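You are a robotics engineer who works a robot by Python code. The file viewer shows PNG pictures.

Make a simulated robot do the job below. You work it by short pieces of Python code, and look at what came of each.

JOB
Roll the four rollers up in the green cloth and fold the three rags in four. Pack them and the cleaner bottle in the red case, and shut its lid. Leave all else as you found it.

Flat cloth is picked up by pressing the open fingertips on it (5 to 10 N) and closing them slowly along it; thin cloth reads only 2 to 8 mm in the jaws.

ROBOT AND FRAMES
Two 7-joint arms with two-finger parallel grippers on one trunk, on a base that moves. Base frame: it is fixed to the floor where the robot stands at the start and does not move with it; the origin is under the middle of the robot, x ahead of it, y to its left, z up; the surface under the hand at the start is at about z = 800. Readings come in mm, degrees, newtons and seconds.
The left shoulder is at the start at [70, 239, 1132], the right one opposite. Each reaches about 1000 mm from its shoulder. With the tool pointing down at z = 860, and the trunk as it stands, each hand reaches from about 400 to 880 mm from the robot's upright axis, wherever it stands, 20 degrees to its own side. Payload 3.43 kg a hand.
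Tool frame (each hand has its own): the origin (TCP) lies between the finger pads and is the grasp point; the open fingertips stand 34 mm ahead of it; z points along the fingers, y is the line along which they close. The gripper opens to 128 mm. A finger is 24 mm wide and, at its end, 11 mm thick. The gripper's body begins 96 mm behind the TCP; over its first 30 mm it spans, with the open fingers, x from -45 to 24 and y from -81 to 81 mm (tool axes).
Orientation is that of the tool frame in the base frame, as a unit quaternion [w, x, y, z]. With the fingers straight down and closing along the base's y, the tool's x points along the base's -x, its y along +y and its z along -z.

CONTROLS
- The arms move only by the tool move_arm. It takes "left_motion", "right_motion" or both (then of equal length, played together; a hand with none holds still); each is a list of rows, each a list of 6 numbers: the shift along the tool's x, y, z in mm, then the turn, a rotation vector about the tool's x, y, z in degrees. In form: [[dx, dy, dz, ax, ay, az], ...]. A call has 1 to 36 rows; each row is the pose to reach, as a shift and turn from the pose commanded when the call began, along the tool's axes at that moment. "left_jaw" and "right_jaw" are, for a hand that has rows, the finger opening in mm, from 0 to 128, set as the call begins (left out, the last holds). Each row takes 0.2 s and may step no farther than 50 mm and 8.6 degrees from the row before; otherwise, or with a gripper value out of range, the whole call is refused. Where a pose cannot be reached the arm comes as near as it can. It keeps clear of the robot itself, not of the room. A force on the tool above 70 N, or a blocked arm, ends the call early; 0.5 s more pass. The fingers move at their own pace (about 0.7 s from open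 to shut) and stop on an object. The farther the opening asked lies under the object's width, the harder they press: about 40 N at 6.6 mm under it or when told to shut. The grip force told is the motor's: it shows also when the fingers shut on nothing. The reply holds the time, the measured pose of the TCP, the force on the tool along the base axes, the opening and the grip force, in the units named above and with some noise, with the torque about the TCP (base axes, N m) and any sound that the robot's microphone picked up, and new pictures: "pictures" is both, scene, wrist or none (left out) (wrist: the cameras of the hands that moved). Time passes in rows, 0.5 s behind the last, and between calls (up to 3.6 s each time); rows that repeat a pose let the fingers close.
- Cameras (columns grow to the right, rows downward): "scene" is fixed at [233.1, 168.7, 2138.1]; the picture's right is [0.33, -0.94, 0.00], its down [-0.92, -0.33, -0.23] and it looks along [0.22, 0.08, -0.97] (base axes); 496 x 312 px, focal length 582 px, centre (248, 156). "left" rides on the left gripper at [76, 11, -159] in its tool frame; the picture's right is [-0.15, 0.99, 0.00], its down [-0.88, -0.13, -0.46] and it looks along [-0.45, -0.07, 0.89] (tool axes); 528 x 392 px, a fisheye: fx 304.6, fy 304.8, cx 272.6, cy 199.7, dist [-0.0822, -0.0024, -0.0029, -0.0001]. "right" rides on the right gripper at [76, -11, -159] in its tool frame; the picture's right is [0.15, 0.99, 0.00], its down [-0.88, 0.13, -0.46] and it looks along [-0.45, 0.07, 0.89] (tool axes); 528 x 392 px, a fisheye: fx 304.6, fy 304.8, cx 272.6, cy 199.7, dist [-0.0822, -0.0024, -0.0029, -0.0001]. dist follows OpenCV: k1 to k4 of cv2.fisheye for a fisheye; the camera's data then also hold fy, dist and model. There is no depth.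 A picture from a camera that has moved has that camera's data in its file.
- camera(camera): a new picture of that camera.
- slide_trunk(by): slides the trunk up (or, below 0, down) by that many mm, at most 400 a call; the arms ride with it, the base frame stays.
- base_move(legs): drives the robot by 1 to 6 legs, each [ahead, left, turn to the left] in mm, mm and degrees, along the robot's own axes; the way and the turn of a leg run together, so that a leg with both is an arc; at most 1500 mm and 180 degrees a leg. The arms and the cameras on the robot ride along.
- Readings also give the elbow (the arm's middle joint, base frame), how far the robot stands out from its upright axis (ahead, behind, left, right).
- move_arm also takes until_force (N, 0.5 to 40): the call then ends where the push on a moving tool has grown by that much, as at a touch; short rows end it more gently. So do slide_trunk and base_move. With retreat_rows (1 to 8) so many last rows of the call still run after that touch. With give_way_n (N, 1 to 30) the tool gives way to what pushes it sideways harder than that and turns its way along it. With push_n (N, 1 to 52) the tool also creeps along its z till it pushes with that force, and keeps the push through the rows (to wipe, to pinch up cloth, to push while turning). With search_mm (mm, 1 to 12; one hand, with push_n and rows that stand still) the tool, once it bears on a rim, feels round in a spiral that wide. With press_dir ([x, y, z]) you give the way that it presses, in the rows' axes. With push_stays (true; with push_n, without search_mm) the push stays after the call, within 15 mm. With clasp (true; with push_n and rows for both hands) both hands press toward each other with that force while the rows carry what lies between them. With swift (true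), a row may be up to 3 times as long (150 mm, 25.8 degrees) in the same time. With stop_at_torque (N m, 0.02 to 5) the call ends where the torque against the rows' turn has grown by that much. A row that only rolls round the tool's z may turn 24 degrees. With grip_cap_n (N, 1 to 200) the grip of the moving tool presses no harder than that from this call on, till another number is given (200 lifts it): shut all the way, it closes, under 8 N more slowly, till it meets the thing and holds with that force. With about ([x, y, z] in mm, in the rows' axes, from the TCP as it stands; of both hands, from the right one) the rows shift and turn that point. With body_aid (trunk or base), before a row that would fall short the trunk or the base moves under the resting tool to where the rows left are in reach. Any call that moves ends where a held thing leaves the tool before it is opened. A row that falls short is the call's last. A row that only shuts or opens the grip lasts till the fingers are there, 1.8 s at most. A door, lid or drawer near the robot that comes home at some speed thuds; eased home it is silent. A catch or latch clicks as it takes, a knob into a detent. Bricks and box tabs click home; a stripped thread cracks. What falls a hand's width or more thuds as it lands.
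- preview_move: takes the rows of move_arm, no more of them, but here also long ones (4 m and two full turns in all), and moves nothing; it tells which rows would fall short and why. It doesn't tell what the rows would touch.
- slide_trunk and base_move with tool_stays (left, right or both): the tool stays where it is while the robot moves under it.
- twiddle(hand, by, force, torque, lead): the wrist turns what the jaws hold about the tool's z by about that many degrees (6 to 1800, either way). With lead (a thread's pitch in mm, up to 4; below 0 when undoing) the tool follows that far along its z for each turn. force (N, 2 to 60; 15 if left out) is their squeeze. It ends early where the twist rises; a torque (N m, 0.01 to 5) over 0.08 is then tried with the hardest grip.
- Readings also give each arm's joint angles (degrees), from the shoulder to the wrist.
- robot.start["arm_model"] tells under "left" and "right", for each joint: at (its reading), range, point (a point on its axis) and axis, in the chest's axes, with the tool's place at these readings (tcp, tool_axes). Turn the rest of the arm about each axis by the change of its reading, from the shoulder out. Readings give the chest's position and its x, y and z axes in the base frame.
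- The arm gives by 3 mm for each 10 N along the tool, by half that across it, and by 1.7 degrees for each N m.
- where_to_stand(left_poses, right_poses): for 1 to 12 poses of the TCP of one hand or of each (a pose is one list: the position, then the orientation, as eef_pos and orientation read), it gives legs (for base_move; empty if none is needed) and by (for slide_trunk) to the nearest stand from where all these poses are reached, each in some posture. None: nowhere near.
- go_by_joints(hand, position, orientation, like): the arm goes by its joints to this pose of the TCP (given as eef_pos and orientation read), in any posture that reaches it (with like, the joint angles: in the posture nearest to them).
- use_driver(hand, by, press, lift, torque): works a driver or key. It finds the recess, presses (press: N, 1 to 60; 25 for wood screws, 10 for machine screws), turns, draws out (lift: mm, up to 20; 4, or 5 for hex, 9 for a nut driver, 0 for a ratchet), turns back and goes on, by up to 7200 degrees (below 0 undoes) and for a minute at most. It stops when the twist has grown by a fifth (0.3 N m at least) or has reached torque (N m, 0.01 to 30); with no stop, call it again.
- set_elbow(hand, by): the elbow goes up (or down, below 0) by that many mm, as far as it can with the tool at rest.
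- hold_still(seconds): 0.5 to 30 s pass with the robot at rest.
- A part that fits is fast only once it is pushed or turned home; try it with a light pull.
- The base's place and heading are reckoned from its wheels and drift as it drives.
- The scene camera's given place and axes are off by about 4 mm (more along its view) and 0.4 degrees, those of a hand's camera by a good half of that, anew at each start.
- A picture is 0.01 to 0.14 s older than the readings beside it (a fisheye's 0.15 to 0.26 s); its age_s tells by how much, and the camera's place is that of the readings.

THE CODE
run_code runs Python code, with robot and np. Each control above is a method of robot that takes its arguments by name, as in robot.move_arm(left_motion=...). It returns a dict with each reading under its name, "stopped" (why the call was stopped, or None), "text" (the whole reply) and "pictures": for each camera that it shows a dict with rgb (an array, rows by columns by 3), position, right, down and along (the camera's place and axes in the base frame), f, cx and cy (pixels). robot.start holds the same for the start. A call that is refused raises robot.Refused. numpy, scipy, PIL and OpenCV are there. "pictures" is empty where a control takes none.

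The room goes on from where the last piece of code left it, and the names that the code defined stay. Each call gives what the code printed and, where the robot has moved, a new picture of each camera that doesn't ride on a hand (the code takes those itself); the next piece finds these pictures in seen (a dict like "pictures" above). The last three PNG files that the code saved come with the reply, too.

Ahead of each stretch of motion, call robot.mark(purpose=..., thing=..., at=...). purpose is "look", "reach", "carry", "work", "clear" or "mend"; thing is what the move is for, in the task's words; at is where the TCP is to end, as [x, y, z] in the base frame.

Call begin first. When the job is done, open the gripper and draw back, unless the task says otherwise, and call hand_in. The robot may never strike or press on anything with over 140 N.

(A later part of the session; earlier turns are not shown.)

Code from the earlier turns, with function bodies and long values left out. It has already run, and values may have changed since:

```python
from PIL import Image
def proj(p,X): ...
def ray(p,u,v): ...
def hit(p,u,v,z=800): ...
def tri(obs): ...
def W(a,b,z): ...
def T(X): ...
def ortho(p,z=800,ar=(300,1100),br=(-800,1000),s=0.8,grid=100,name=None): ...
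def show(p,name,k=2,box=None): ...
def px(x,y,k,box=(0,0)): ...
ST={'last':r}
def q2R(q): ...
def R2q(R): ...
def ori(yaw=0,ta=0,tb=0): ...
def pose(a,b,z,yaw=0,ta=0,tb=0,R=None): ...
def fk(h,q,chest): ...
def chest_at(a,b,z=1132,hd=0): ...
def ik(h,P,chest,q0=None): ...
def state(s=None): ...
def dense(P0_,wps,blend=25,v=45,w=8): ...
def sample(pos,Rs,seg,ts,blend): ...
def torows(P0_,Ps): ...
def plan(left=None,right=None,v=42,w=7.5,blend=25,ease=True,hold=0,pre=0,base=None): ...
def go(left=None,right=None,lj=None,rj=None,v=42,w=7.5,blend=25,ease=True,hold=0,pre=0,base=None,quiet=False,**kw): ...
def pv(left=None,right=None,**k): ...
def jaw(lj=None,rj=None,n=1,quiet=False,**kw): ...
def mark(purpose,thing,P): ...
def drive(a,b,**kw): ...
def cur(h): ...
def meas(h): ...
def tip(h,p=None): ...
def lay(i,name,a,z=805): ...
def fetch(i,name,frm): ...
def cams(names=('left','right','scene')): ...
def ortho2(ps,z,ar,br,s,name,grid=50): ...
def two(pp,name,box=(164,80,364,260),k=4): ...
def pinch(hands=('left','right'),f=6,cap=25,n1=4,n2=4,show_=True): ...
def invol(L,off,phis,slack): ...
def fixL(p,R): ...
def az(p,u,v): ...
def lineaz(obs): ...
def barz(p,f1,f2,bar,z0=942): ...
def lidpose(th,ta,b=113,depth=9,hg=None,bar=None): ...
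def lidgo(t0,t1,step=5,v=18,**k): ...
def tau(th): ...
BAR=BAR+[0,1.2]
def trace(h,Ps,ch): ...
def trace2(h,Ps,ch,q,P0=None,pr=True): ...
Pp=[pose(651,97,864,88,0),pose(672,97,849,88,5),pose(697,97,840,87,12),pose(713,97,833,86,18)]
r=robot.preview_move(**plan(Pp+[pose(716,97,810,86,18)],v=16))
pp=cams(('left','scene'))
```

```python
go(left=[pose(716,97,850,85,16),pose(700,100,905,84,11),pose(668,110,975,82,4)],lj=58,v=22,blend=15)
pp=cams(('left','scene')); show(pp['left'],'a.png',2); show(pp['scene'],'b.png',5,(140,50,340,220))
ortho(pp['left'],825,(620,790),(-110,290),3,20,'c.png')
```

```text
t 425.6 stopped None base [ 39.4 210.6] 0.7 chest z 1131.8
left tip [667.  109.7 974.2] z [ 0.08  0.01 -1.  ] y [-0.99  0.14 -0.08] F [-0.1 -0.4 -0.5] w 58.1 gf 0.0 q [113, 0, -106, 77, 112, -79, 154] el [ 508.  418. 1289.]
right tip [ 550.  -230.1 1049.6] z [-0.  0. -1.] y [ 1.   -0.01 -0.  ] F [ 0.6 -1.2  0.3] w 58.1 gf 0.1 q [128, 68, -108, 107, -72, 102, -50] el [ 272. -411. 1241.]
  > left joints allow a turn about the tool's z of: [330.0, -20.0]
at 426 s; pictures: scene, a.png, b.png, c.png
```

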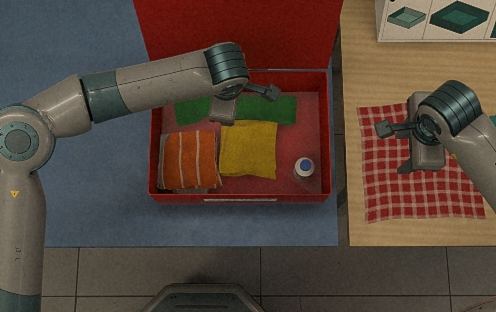

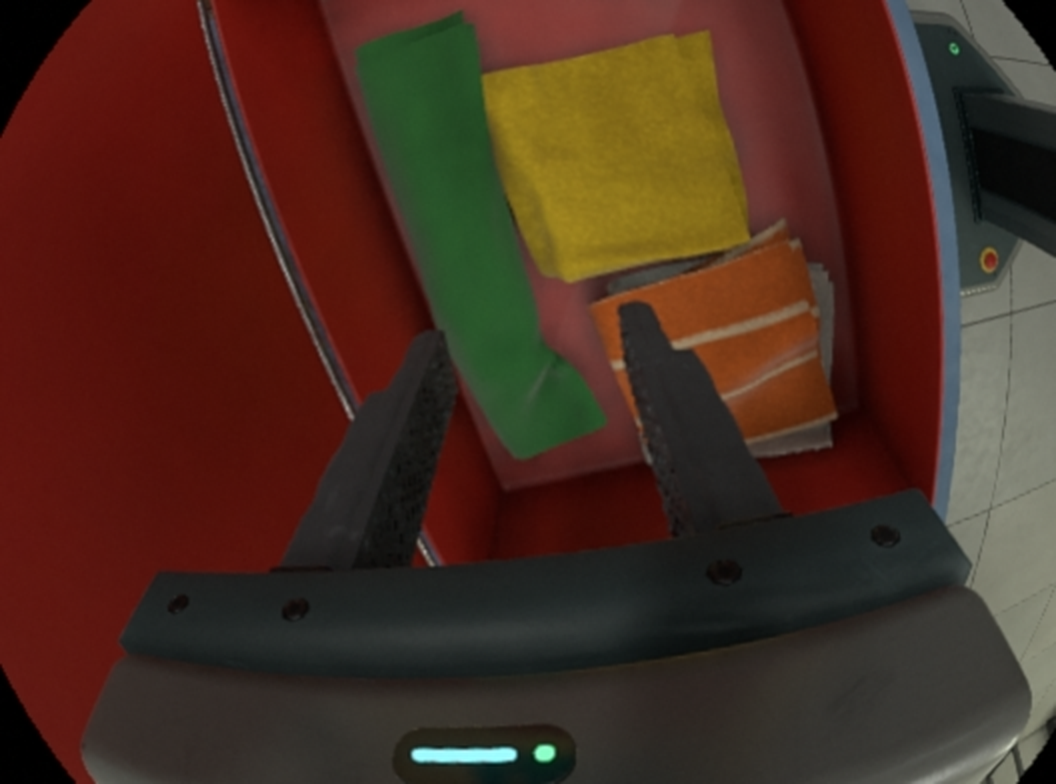

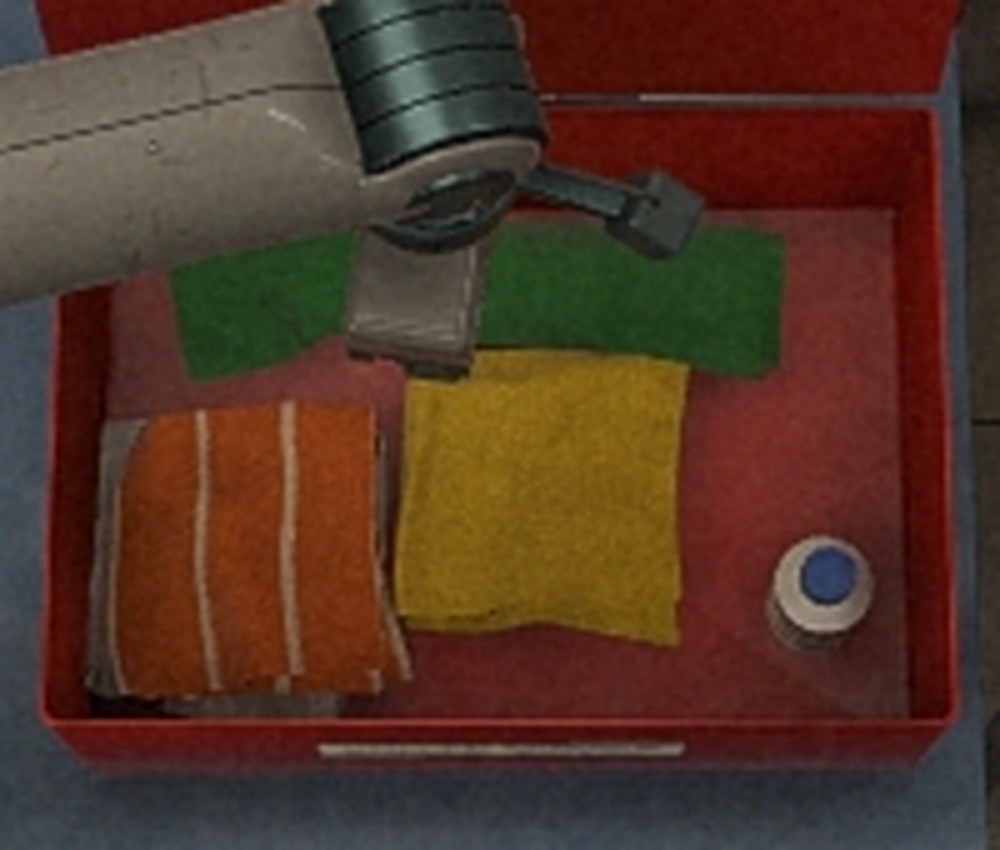

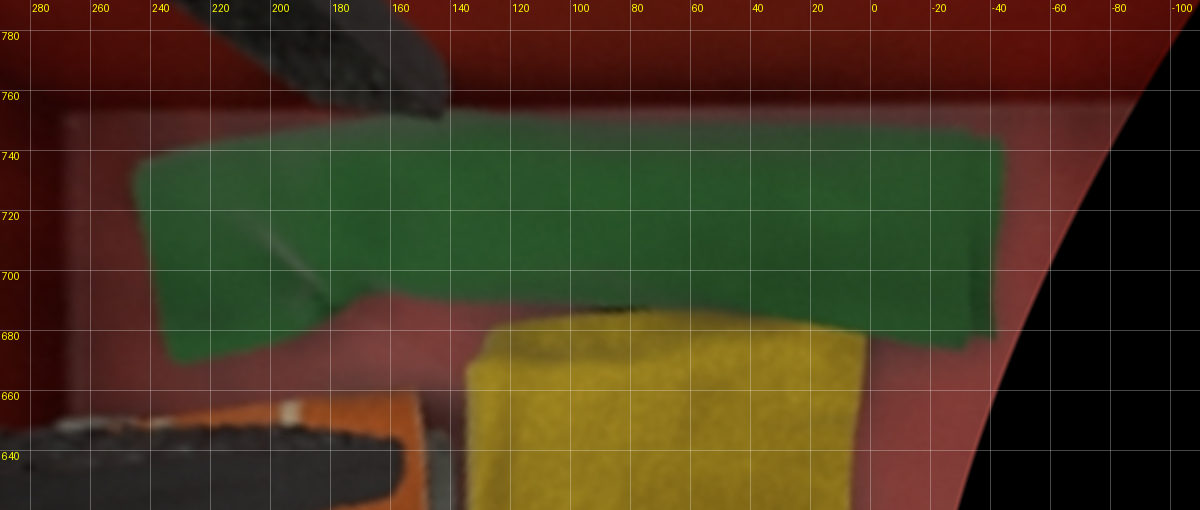

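```python
L=[pose(630,170,1015,70),pose(560,380,1020,35),pose(500,520,1000,10)]
R_=[pose(555,-170,1060,-90),pose(570,0,1078,-90),pose(590,113,1085,-90)]
pv(left=L,right=R_)
mark('reach','lid of the red case',lidpose(103,-14.5,depth=13))
go(left=L,right=R_,rj=18,blend=40)
r=robot.slide_trunk(by=180); ST['last']=r; state()
drive(116,210.6)
pp=cams(); show(pp['right'],'a.png',2); show(pp['scene'],'b.png',2)
```

```text
every row is in reach
t 429.2 stopped None base [ 39.4 210.6] 0.7 chest z 1131.3
left tip [499.7 520.5 999.1] z [-0.   -0.01 -1.  ] y [-0.18  0.98 -0.  ] F [ 0.1 -0.  -0.4] w 58.1 gf 0.0 q [116, 60, -98, 125, 109, -95, 75] el [ 323.  809. 1232.]
right tip [ 589.9  113.5 1085.1] z [-0. -0. -1.] y [ 1.  0. -0.] F [ 0.7 -0.4  0.6] w 18.1 gf 0.1 q [124, 27, -102, 101, -60, 89, -20] el [ 445. -194. 1346.]
  > left joints allow a turn about the tool's z of: [250.0, -100.0]
  > right joints allow a turn about the tool's z of: [220.0, -160.0]
t 432.1 stopped None base [ 39.4 210.6] 0.7 chest z 1311.4
left tip [ 500.   520.9 1178.7] z [-0.   -0.01 -1.  ] y [-0.18  0.98 -0.  ] F [-0.7 -0.4 -0.1] w 58.1 gf 0.0 q [117, 60, -99, 126, 109, -94, 74] el [ 322.  810. 1414.]
right tip [ 590.5  113.1 1264.5] z [-0. -0. -1.] y [ 1.  0. -0.] F [ 0.5 -0.8 -0.1] w 18.1 gf 0.1 q [124, 27, -102, 101, -60, 89, -20] el [ 443. -194. 1528.]
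t 434.1 stopped None base [118.9 212.6] 0.3 chest z 1311.5
left tip [ 573.7  521.5 1179.7] z [-0.   -0.01 -1.  ] y [-0.18  0.98 -0.01] F [-0.4  0.4  0. ] w 58.1 gf 0.0 q [117, 61, -98, 126, 109, -94, 75] el [ 398.  811. 1414.]
right tip [ 664.2  113.8 1265.9] z [ 0. -0. -1.] y [1. 0. 0.] F [ 0.5 -1.1  0.1] w 18.1 gf 0.1 q [124, 27, -102, 101, -60, 89, -20] el [ 519. -195. 1529.]
at 434 s; pictures: scene, a.png, b.png
```

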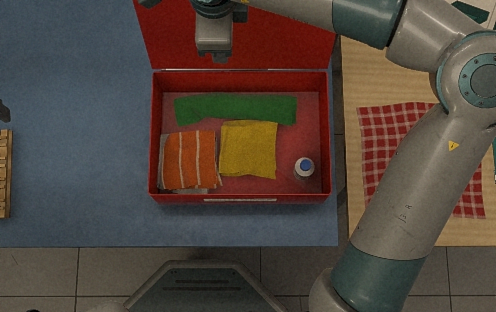

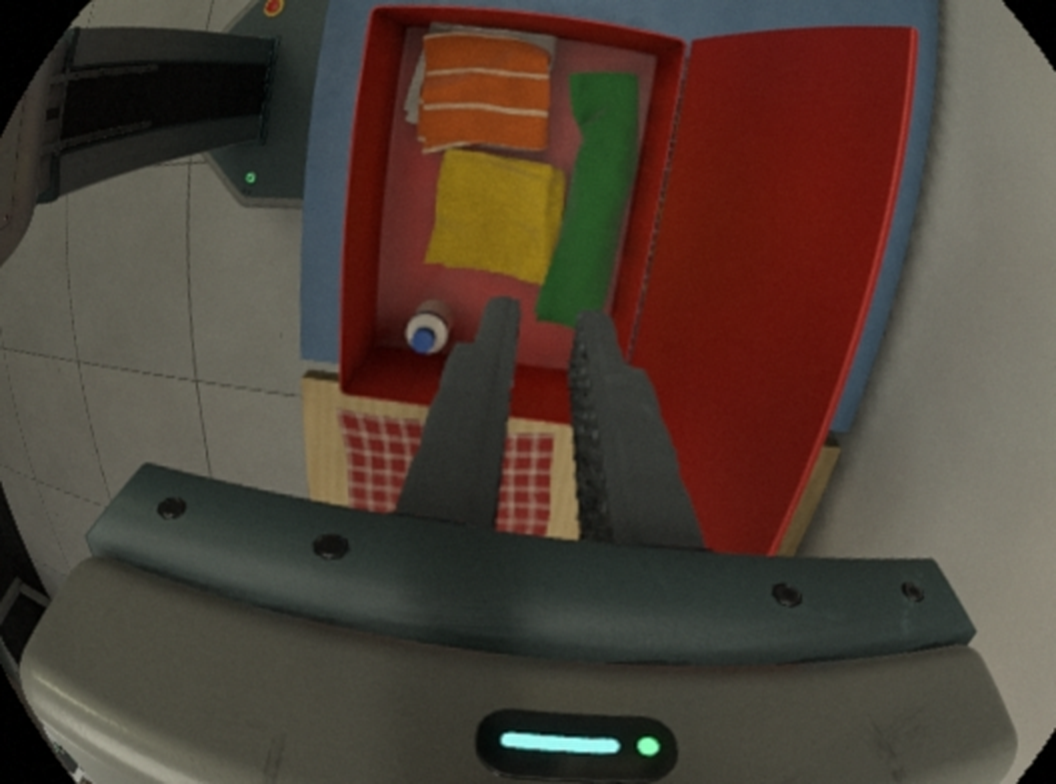

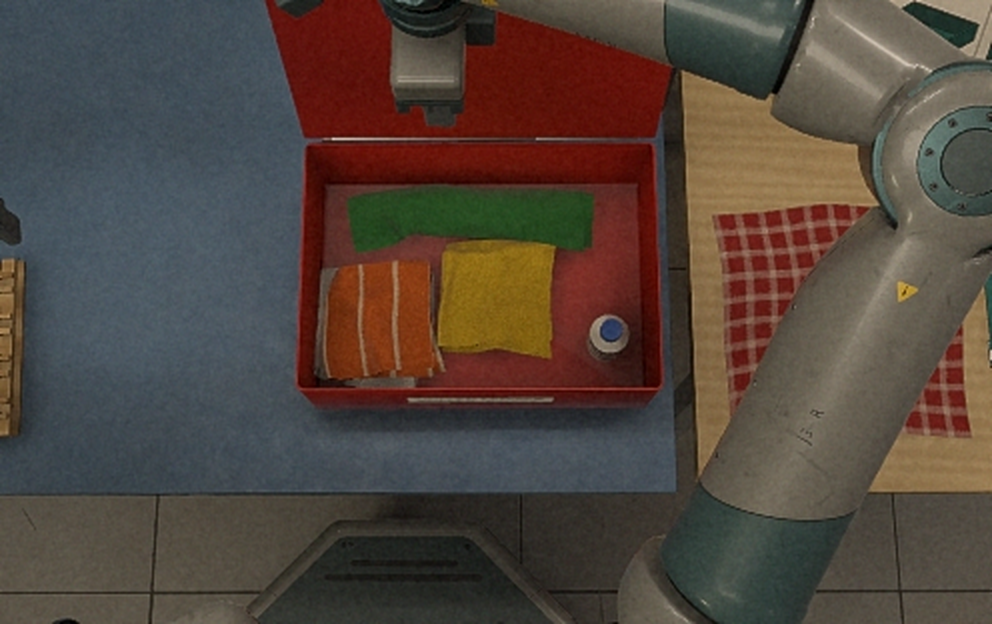

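```python
X,e=tri([(pp['right'],*px(423,340,2)),(pp['scene'],*px(610,329,2))]); print('cap',T(X).round(1),e)
PA=pp
for nm,(u,v) in dict(nl=(373,8),fl=(686,41),nr=(343,388)).items(): print(nm,T(hit(pp['right'],*px(u,v,2),938)).round(1))
pv(right=[pose(790,113,1266,-90,-3),pose(853,113,1238,-90,-10),lidpose(103,-14.5,depth=13)])
go(right=[pose(790,113,1266,-90,-3),pose(856,113,1236,-90,-12)],v=35,blend=30)
pp=cams(('right',)); show(pp['right'],'a.png',2); show(pp['right'],'b.png',5,(180,40,380,240))
print(tip('right',lidpose(103,-14.5,depth=13)))
```

```text
cap [560.6 -56.1 878.2] [array([-0.3, -0.5]), array([ 0.4, -0.4])]
nl [487.6 279.1 938. ]
fl [760.2 282.1 938. ]
nr [491.4 -93.9 938. ]
every row is in reach
t 436.9 stopped None base [118.9 212.6] 0.3 chest z 1311.5
left tip [ 575.1  521.  1179.1] z [-0.   -0.01 -1.  ] y [-0.18  0.98 -0.01] F [ 0.  -0.2 -0.2] w 58.1 gf 0.1 q [117, 61, -98, 126, 109, -94, 75] el [ 398.  811. 1415.]
right tip [ 857.8  112.5 1234.8] z [-0.21 -0.   -0.98] y [ 0.98  0.   -0.21] F [-0.7  0.5  0.1] w 18.1 gf 0.0 q [108, 2, -106, 29, -62, 109, -62] el [ 598.  -10. 1439.]
  > right joints allow a turn about the tool's z of: [240.0, -110.0]
[ 841.3747071   113.         1149.63154016]
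at 437 s; pictures: scene, a.png, b.png
```

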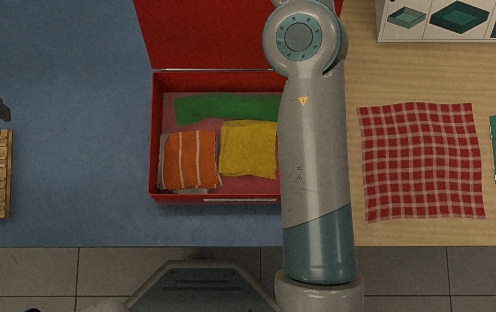

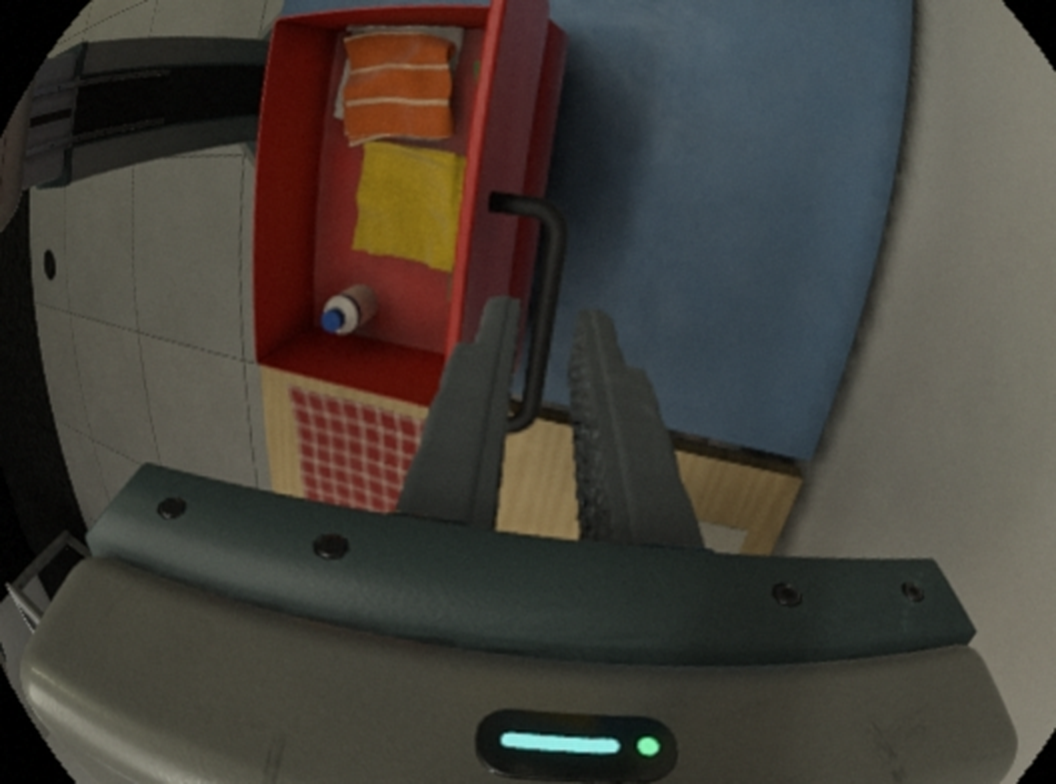

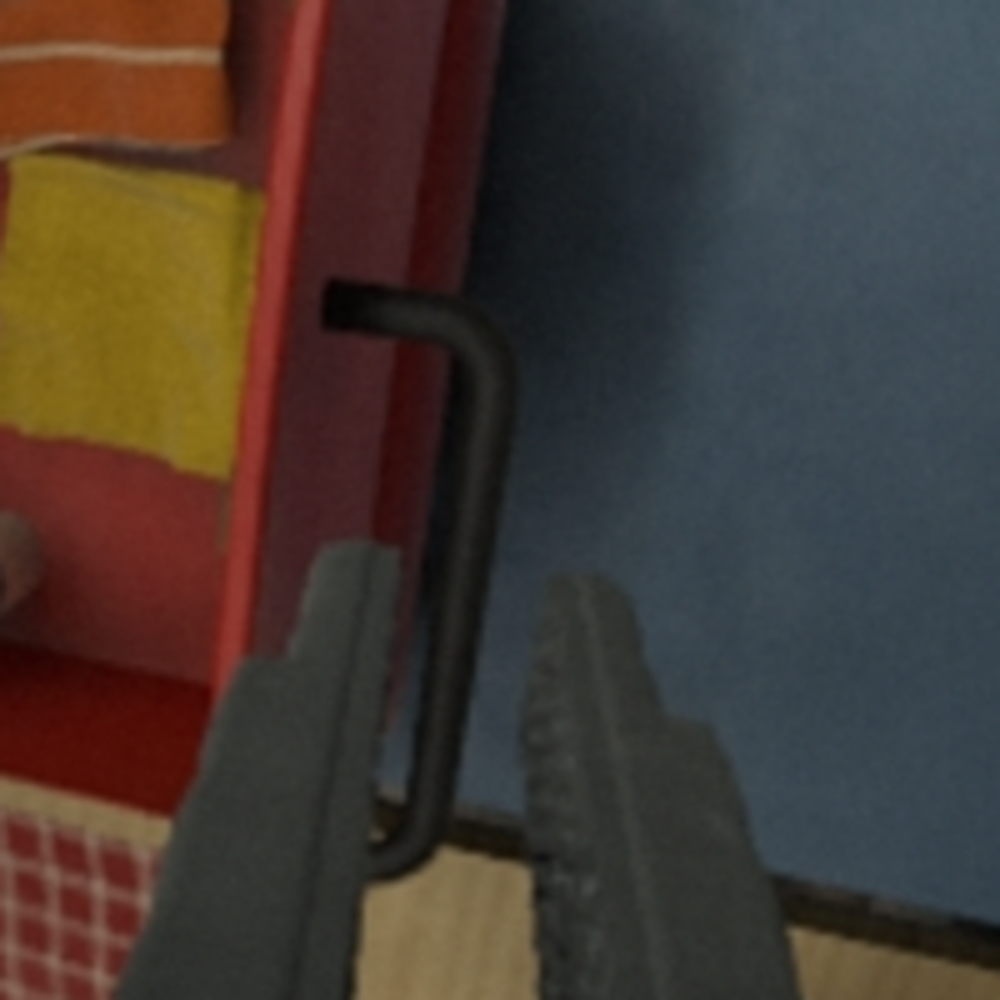

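```python
p=pp['right']; bx=(180,40)
print(T(p['position']))
for (u,v) in [(487,400),(472,530),(455,650),(436,780)]:
    print('bar',[T(hit(p,*px(u,v,5,bx),z)).round(1) for z in (1162,)])
for (u,v) in [(327,30),(290,300),(255,600)]:
    print('edge outer',T(hit(p,*px(u,v,5,bx),1208)).round(1))
for nm,(u,v) in dict(nl=(274,19),nr=(259,361)).items(): print(nm,T(hit(p,*px(u,v,2),938)).round(1))
# fingertip gap centre in the picture vs. model
Pm=meas('right'); 
for dy in (-9,9): 
    X=Pm[0]+Pm[1].apply([12,dy,34]); print(dy,(proj(p,X)-bx+0.5)*5)
print('width of bar', np.linalg.norm(hit(p,*px(448,530,5,bx),1162)-hit(p,*px(496,530,5,bx),1162)))
```

```text
[ 887.33789348  186.54440466 1425.79871978]
bar [array([ 843.8,  130.7, 1162. ])]
bar [array([ 844.8,  106. , 1162. ])]
bar [array([ 845.2,   82.2, 1162. ])]
bar [array([ 845.5,   54.6, 1162. ])]
edge outer [ 819.   193.5 1208. ]
edge outer [ 819.3  150.7 1208. ]
edge outer [ 819.3  101.7 1208. ]
nl [491.7 280.6 938. ]
nr [500.1 -95.5 938. ]
-9 [409.93938731 549.40912414]
9 [543.71255425 568.13670936]
width of bar 8.97167875052926
at 437 s; pictures: none, as the robot has not moved
```

```python
go(right=[pose(850.5,112,1190,-90,-14),pose(841.6,112,1150,-90,-14.5)],v=12,blend=5,until_force=8)
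pp=cams(('right',)); show(pp['right'],'b.png',5,(180,40,380,240))
if not ST['last']['stopped']:
    jaw(rj=0,n=5,grip_cap_n=12)
    pp=cams(('right',)); show(pp['right'],'a.png',5,(180,40,380,240))
```

```text
t 441.7 stopped None base [118.9 212.6] 0.3 chest z 1311.5
left tip [ 575.3  521.4 1178.9] z [-0.   -0.01 -1.  ] y [-0.18  0.98 -0.  ] F [-0.3 -0.1 -0.8] w 58.1 gf 0.0 q [117, 61, -98, 126, 109, -94, 75] el [ 398.  811. 1415.]
right tip [ 841.6  111.8 1149.8] z [-0.25 -0.   -0.97] y [ 0.97  0.   -0.25] F [-0.8  0.2 -0.2] w 18.1 gf 0.0 q [103, 8, -106, 44, -63, 102, -55] el [ 607.  -54. 1403.]
  > right joints allow a turn about the tool's z of: [240.0, -110.0]
t 443.5 stopped None base [118.9 212.6] 0.3 chest z 1311.5
left tip [ 575.2  521.7 1178.9] z [-0.   -0.01 -1.  ] y [-0.18  0.98 -0.  ] F [-0.6 -0.2 -0.4] w 58.1 gf 0.0 q [117, 61, -98, 126, 109, -94, 75] el [ 398.  811. 1415.]
right tip [ 841.4  112.4 1150. ] z [-0.25 -0.   -0.97] y [ 0.97 -0.   -0.25] F [-1.3  2.1 -0.3] w 9.7 gf 25.1 q [103, 8, -106, 44, -63, 102, -55] el [ 607.  -53. 1403.]
  > right joints allow a turn about the tool's z of: [240.0, -110.0]
at 444 s; pictures: scene, b.png, a.png
```

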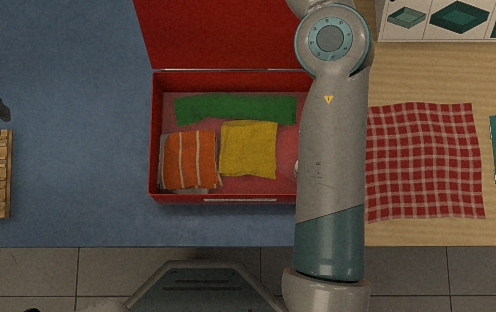

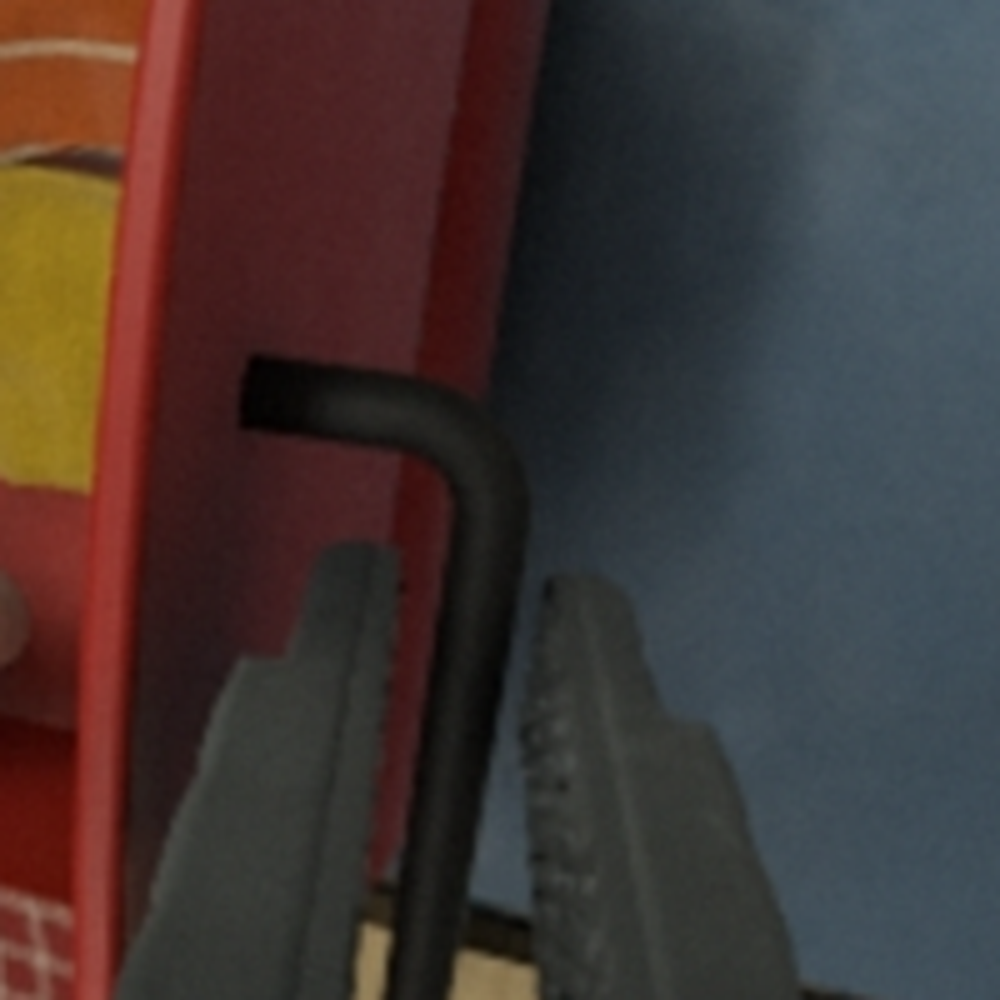

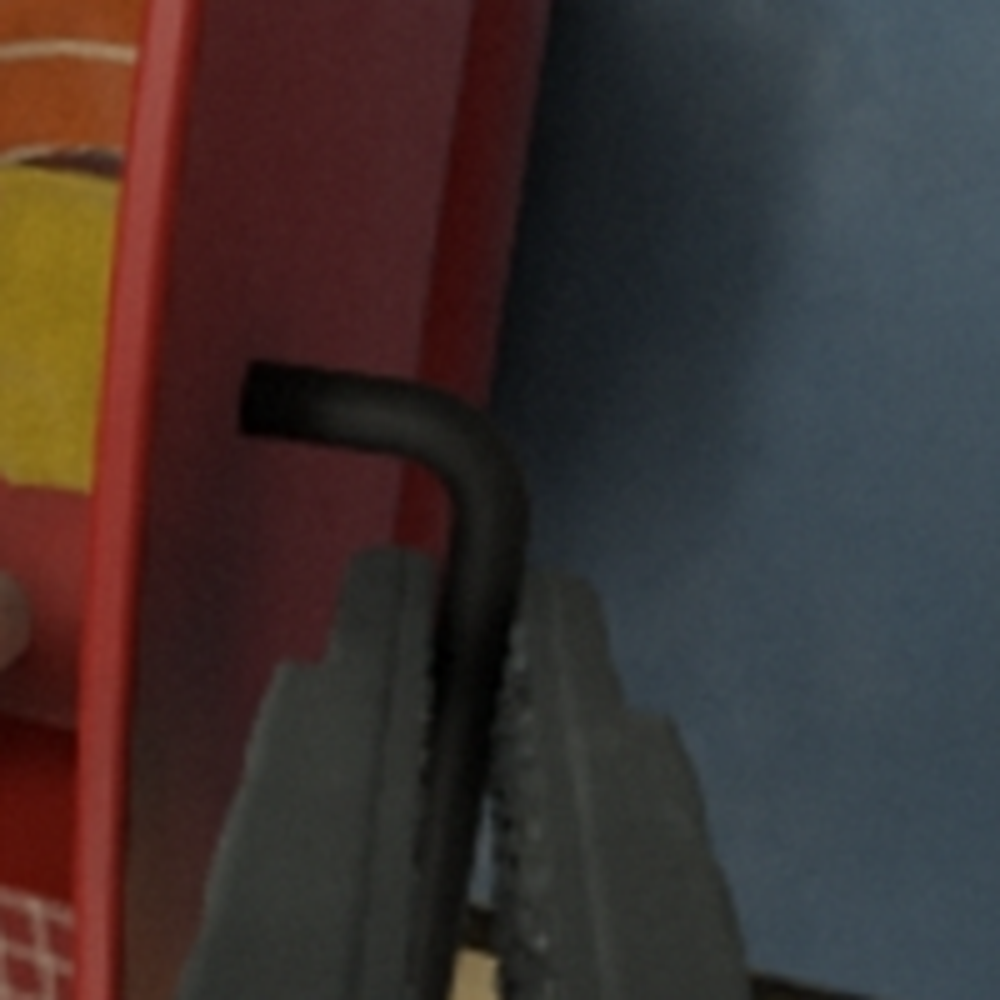

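```python
mark('work','lid of the red case',lidpose(0,0,depth=13))
def lidgo2(t0,t1,step=4,v=18,**k):
    n=max(1,int(abs(t1-t0)/step)); ths=np.linspace(t0,t1,n+1)[1:]
    return go(right=[lidpose(t,tau(t),b=112,depth=13) for t in ths],v=v,blend=0,**k)
lidgo2(103,50,v=18)
pp=cams(('right',)); show(pp['right'],'a.png',2)
```

```text
t 446.8 stopped None base [119.  212.5] 0.3 chest z 1311.5
left tip [ 576.1  520.2 1178.9] z [-0. -0. -1.] y [-0.18  0.98 -0.  ] F [-0.4  0.4 -0.3] w 58.1 gf 0.2 q [117, 61, -98, 126, 109, -94, 75] el [ 398.  811. 1414.]
right tip [ 635.6  110.3 1125.4] z [-0.13  0.   -0.99] y [ 0.99  0.   -0.13] F [ 3.9 -3.8 -8.8] w 9.9 gf 13.0 q [112, 29, -107, 109, -66, 81, -15] el [ 553. -205. 1452.]
  > right joints allow a turn about the tool's z of: [210.0, -160.0]
at 447 s; pictures: scene, a.png
```

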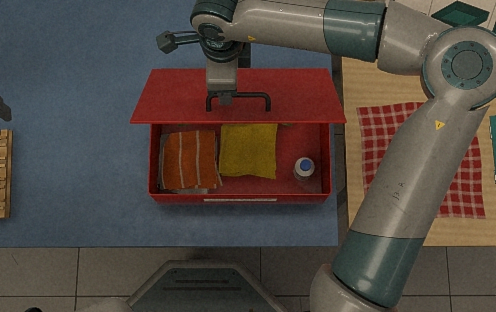

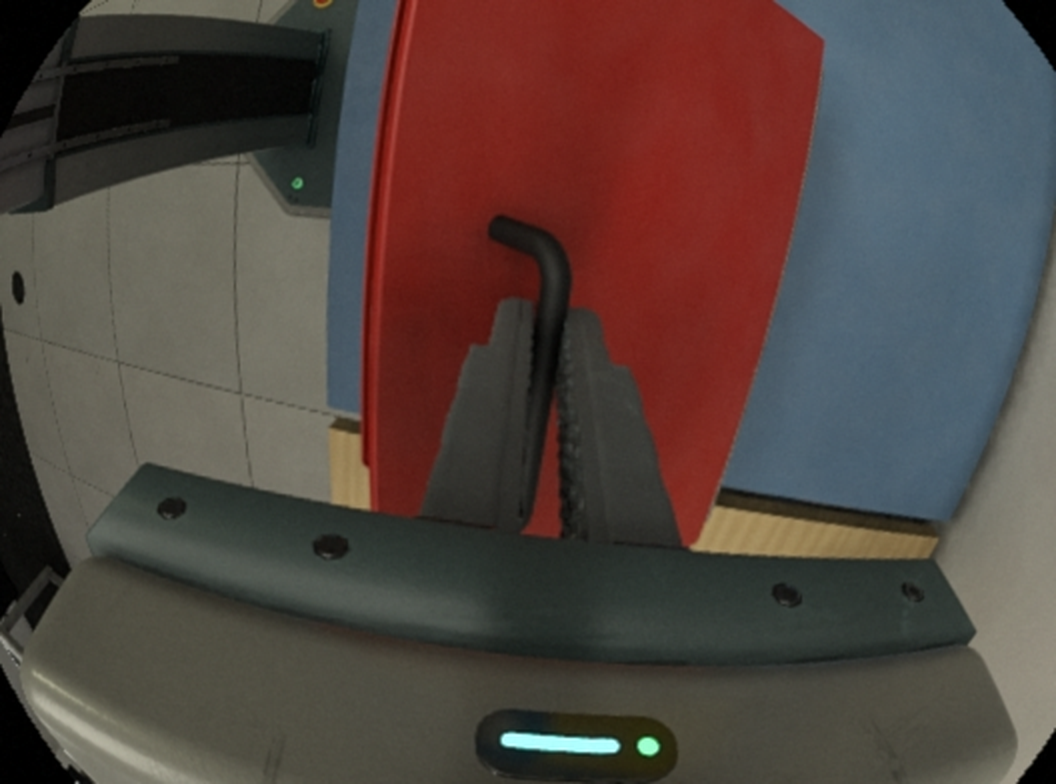

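```python
B2=BAR+np.array([2.0,-0.3])
def lidgo3(t0,t1,step=4,v=18,b=110,**k):
    n=max(1,int(abs(t1-t0)/step)); ths=np.linspace(t0,t1,n+1)[1:]
    return go(right=[lidpose(t,tau(t),b=b,depth=13,bar=B2) for t in ths],v=v,blend=0,**k)
lidgo3(50,6,v=17)
pp=cams(('right','left')); show(pp['right'],'a.png',2); show(pp['left'],'b.png',2)
```

```text
t 449.6 stopped None base [118.9 212.6] 0.3 chest z 1311.3
left tip [ 575.2  520.5 1179.1] z [-0.   -0.01 -1.  ] y [-0.18  0.98 -0.01] F [ 0.1 -0.  -0.1] w 58.1 gf 0.1 q [117, 61, -98, 126, 109, -94, 74] el [ 399.  810. 1414.]
right tip [535.6 110.  982.7] z [-0.02 -0.01 -1.  ] y [ 1.    0.   -0.02] F [-1.8 -4.8 -1.5] w 9.9 gf 13.0 q [103, 28, -116, 132, -94, 67, 12] el [ 575. -197. 1388.]
  > right joints allow a turn about the tool's z of: [160.0, -180.0]
at 450 s; pictures: scene, a.png, b.png
```

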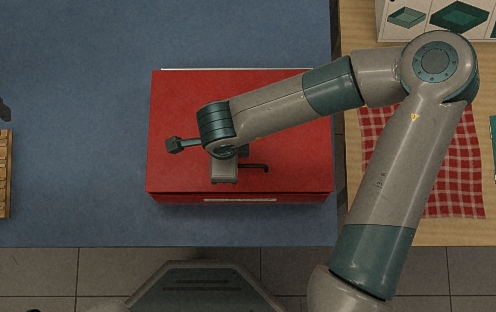

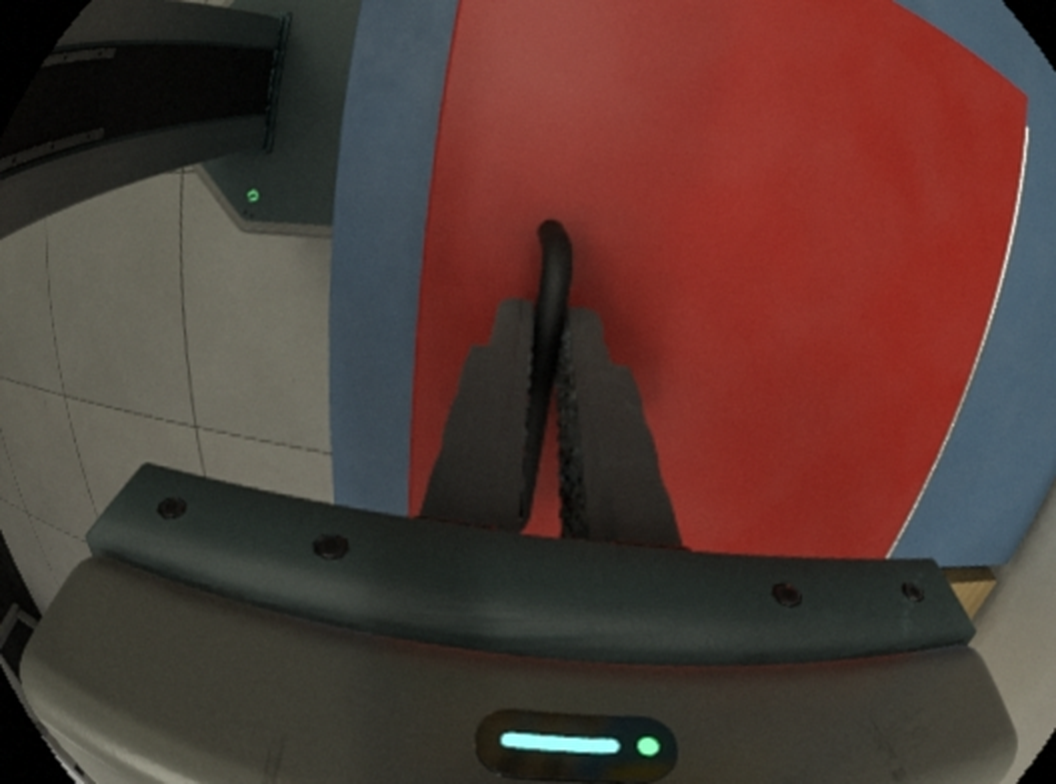

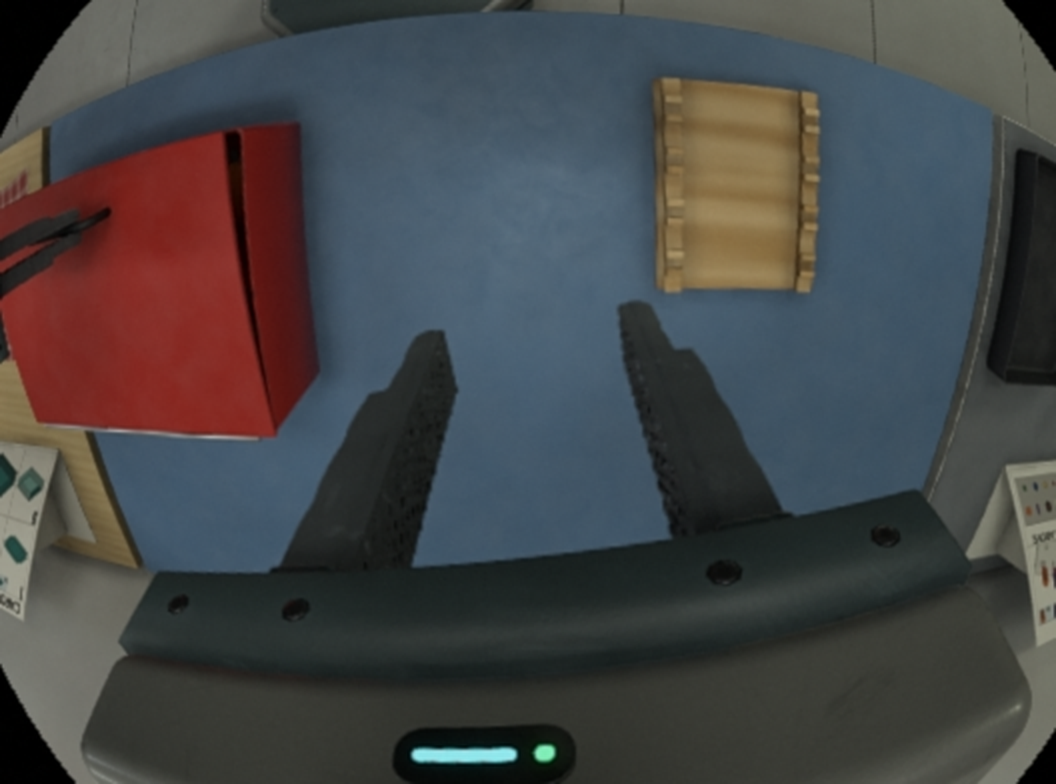

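```python
go(right=[lidpose(t,tau(t),b=109,depth=13,bar=B2) for t in (4,2,0,-1.5)],v=4.5,blend=0,ease=False,until_force=7)
pp=cams(('left',)); show(pp['left'],'b.png',5,(0,40,180,230))
```

```text
t 451.7 stopped stopped in row 8 (right hand): the force on the tool changed by as much as was asked; the commanded pose now lies on the row's line, as far along as the tool got base [119.1 212.6] 0.3 chest z 1312.2
left tip [ 576.1  521.2 1178.6] z [-0.   -0.01 -1.  ] y [-0.18  0.98 -0.  ] F [-0.5  0.7 -0.3] w 58.1 gf 0.2 q [116, 61, -99, 126, 109, -94, 75] el [ 399.  810. 1415.]
right tip [531.5 110.3 960.4] z [-0.01  0.   -1.  ] y [ 1.    0.01 -0.01] F [-0.2 -0.5 -3.3] w 9.9 gf 12.4 q [101, 27, -118, 133, -99, 66, 15] el [ 579. -195. 1372.]
  > right joints allow a turn about the tool's z of: [160.0, -190.0]
  > heard: thud
  > stopped in row 8 (right hand): the force on the tool changed by as much as was asked; the commanded pose now lies on the row's line, as far along as the tool got
at 452 s; pictures: scene, b.png
```

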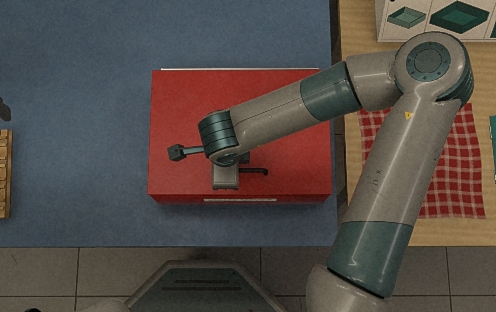

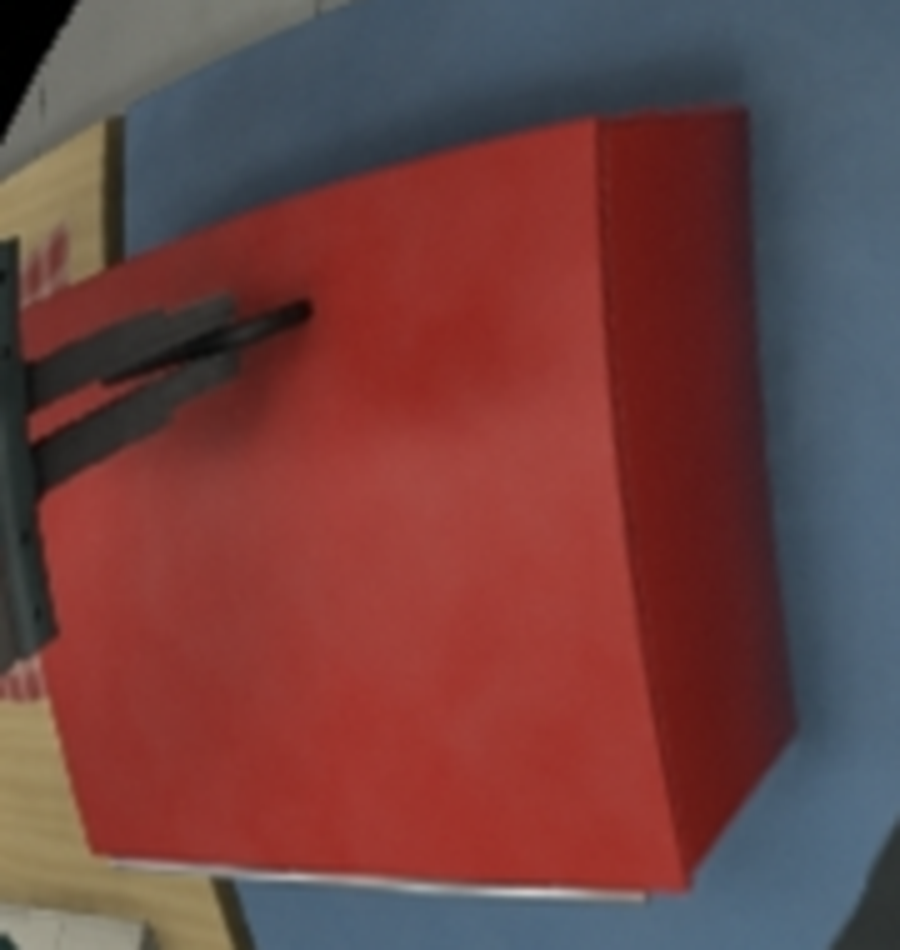

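```python
mark('clear','lid of the red case',pose(500,-120,1130,-90))
go(right=[pose(531.5,110,1010,-90),pose(525,60,1085,-90),pose(500,-120,1130,-90)],rj=50,pre=2,v=35,blend=25)
pp=cams(); show(pp['left'],'a.png',5,(0,40,180,230)); show(pp['right'],'b.png',2); show(pp['left'],'c.png',2)
```

```text
t 456.5 stopped None base [118.9 212.6] 0.3 chest z 1312.6
left tip [ 575.3  520.1 1179.3] z [-0. -0. -1.] y [-0.18  0.98 -0.  ] F [-0.4 -0.1  0.3] w 58.1 gf 0.1 q [116, 60, -99, 126, 109, -94, 74] el [ 399.  810. 1415.]
right tip [ 498.7 -119.4 1128.3] z [ 0.  0. -1.] y [1. 0. 0.] F [-0.2 -0.2 -0.3] w 50.0 gf 0.1 q [127, 70, -115, 141, -75, 87, -22] el [ 337. -420. 1406.]
  > right joints allow a turn about the tool's z of: [200.0, -150.0]
at 456 s; pictures: scene, a.png, b.png, c.png
```

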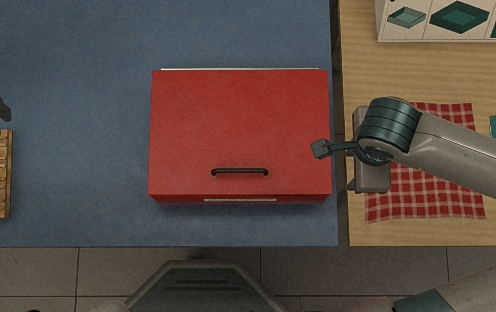

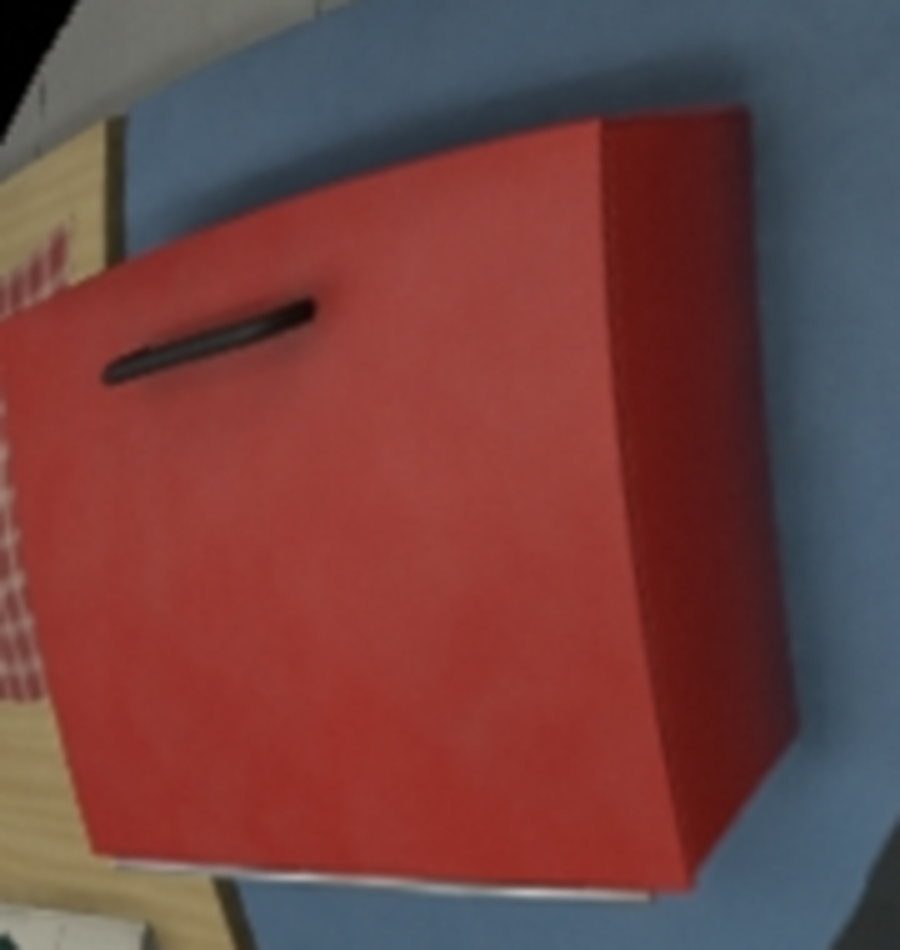

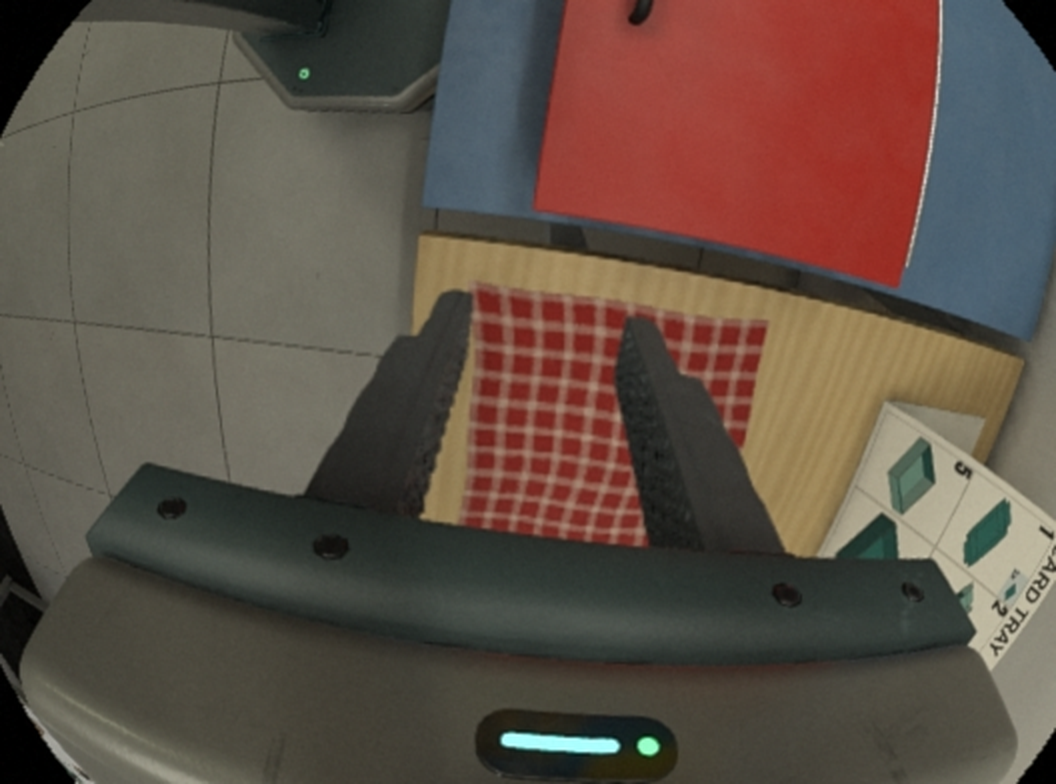

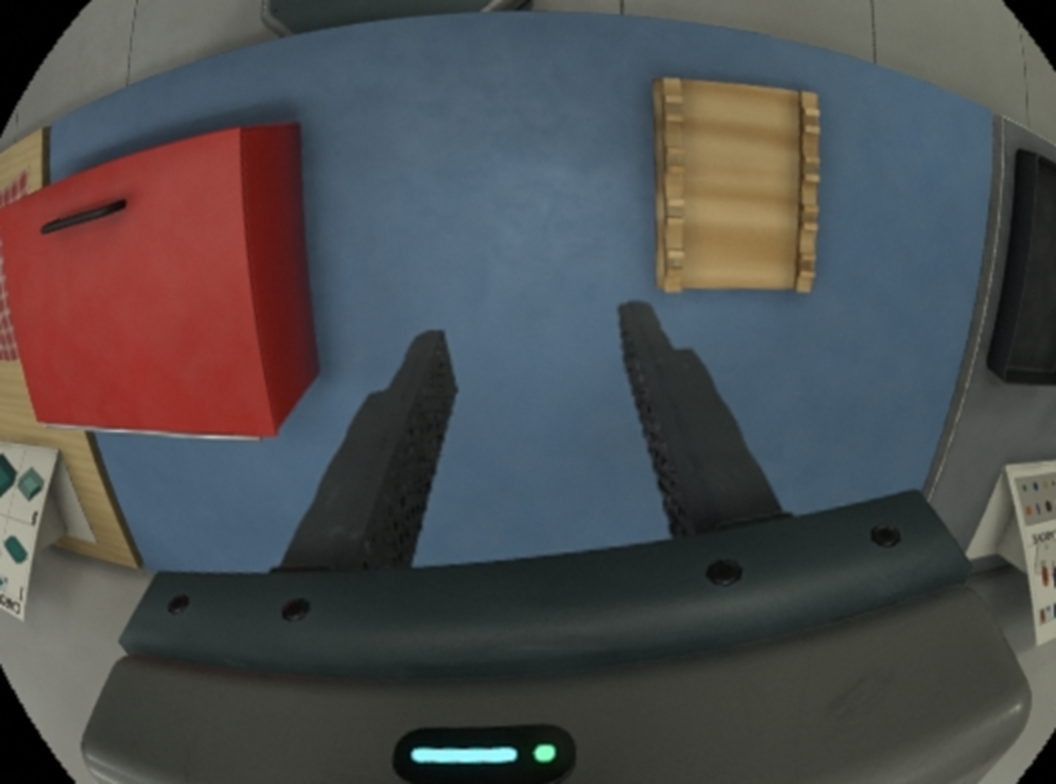

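```python
s0=robot.start['pictures']['scene']['rgb']; s1=pp['scene']['rgb']
Image.fromarray(np.vstack([s0,s1])).resize((992,1248),Image.LANCZOS).save('a.png')
```

```text
at 456 s; pictures: a.png
```

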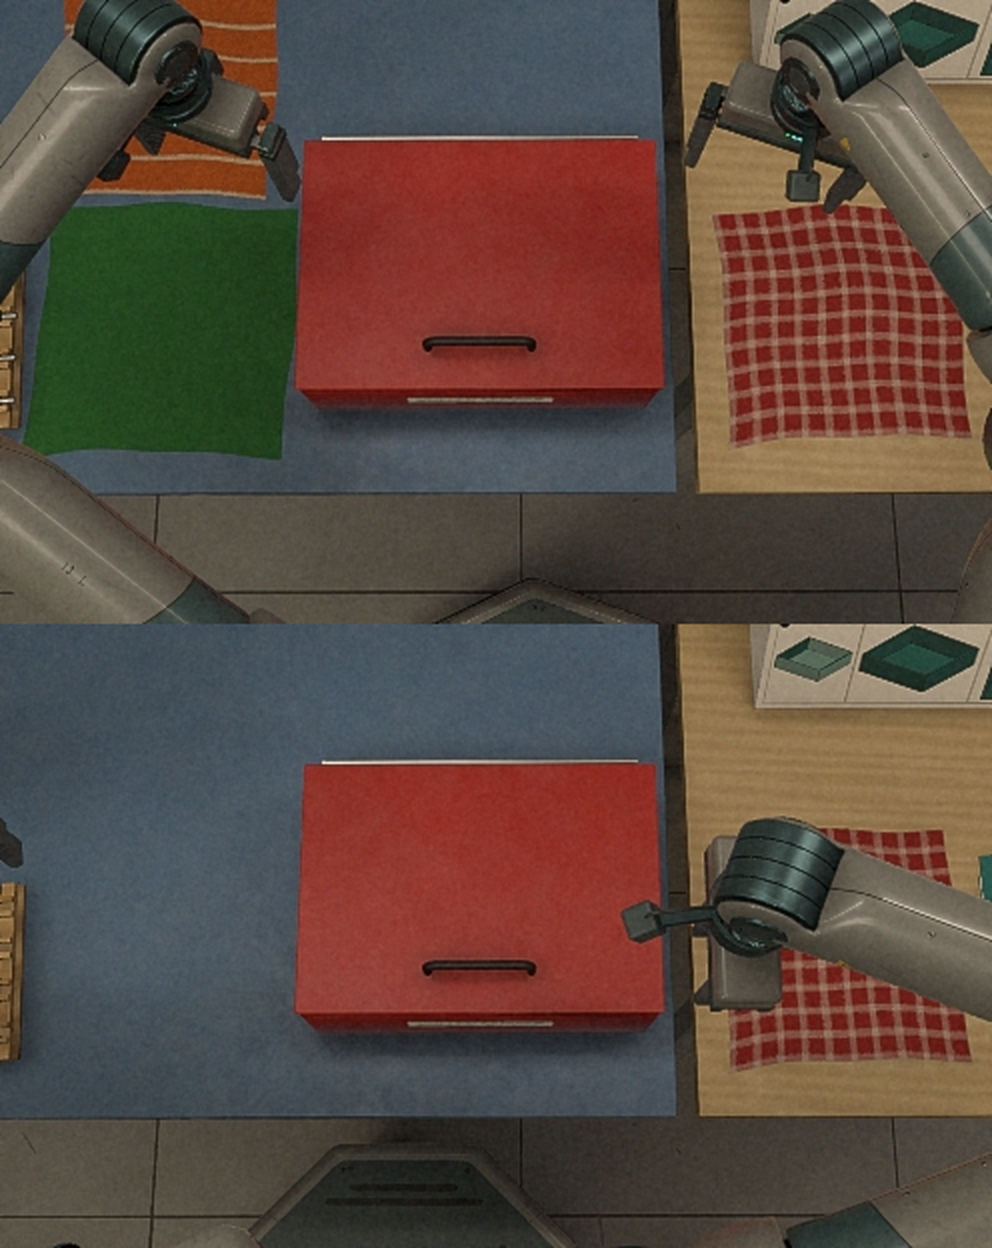

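Request:
hand_in()

```text
Handed in.
```

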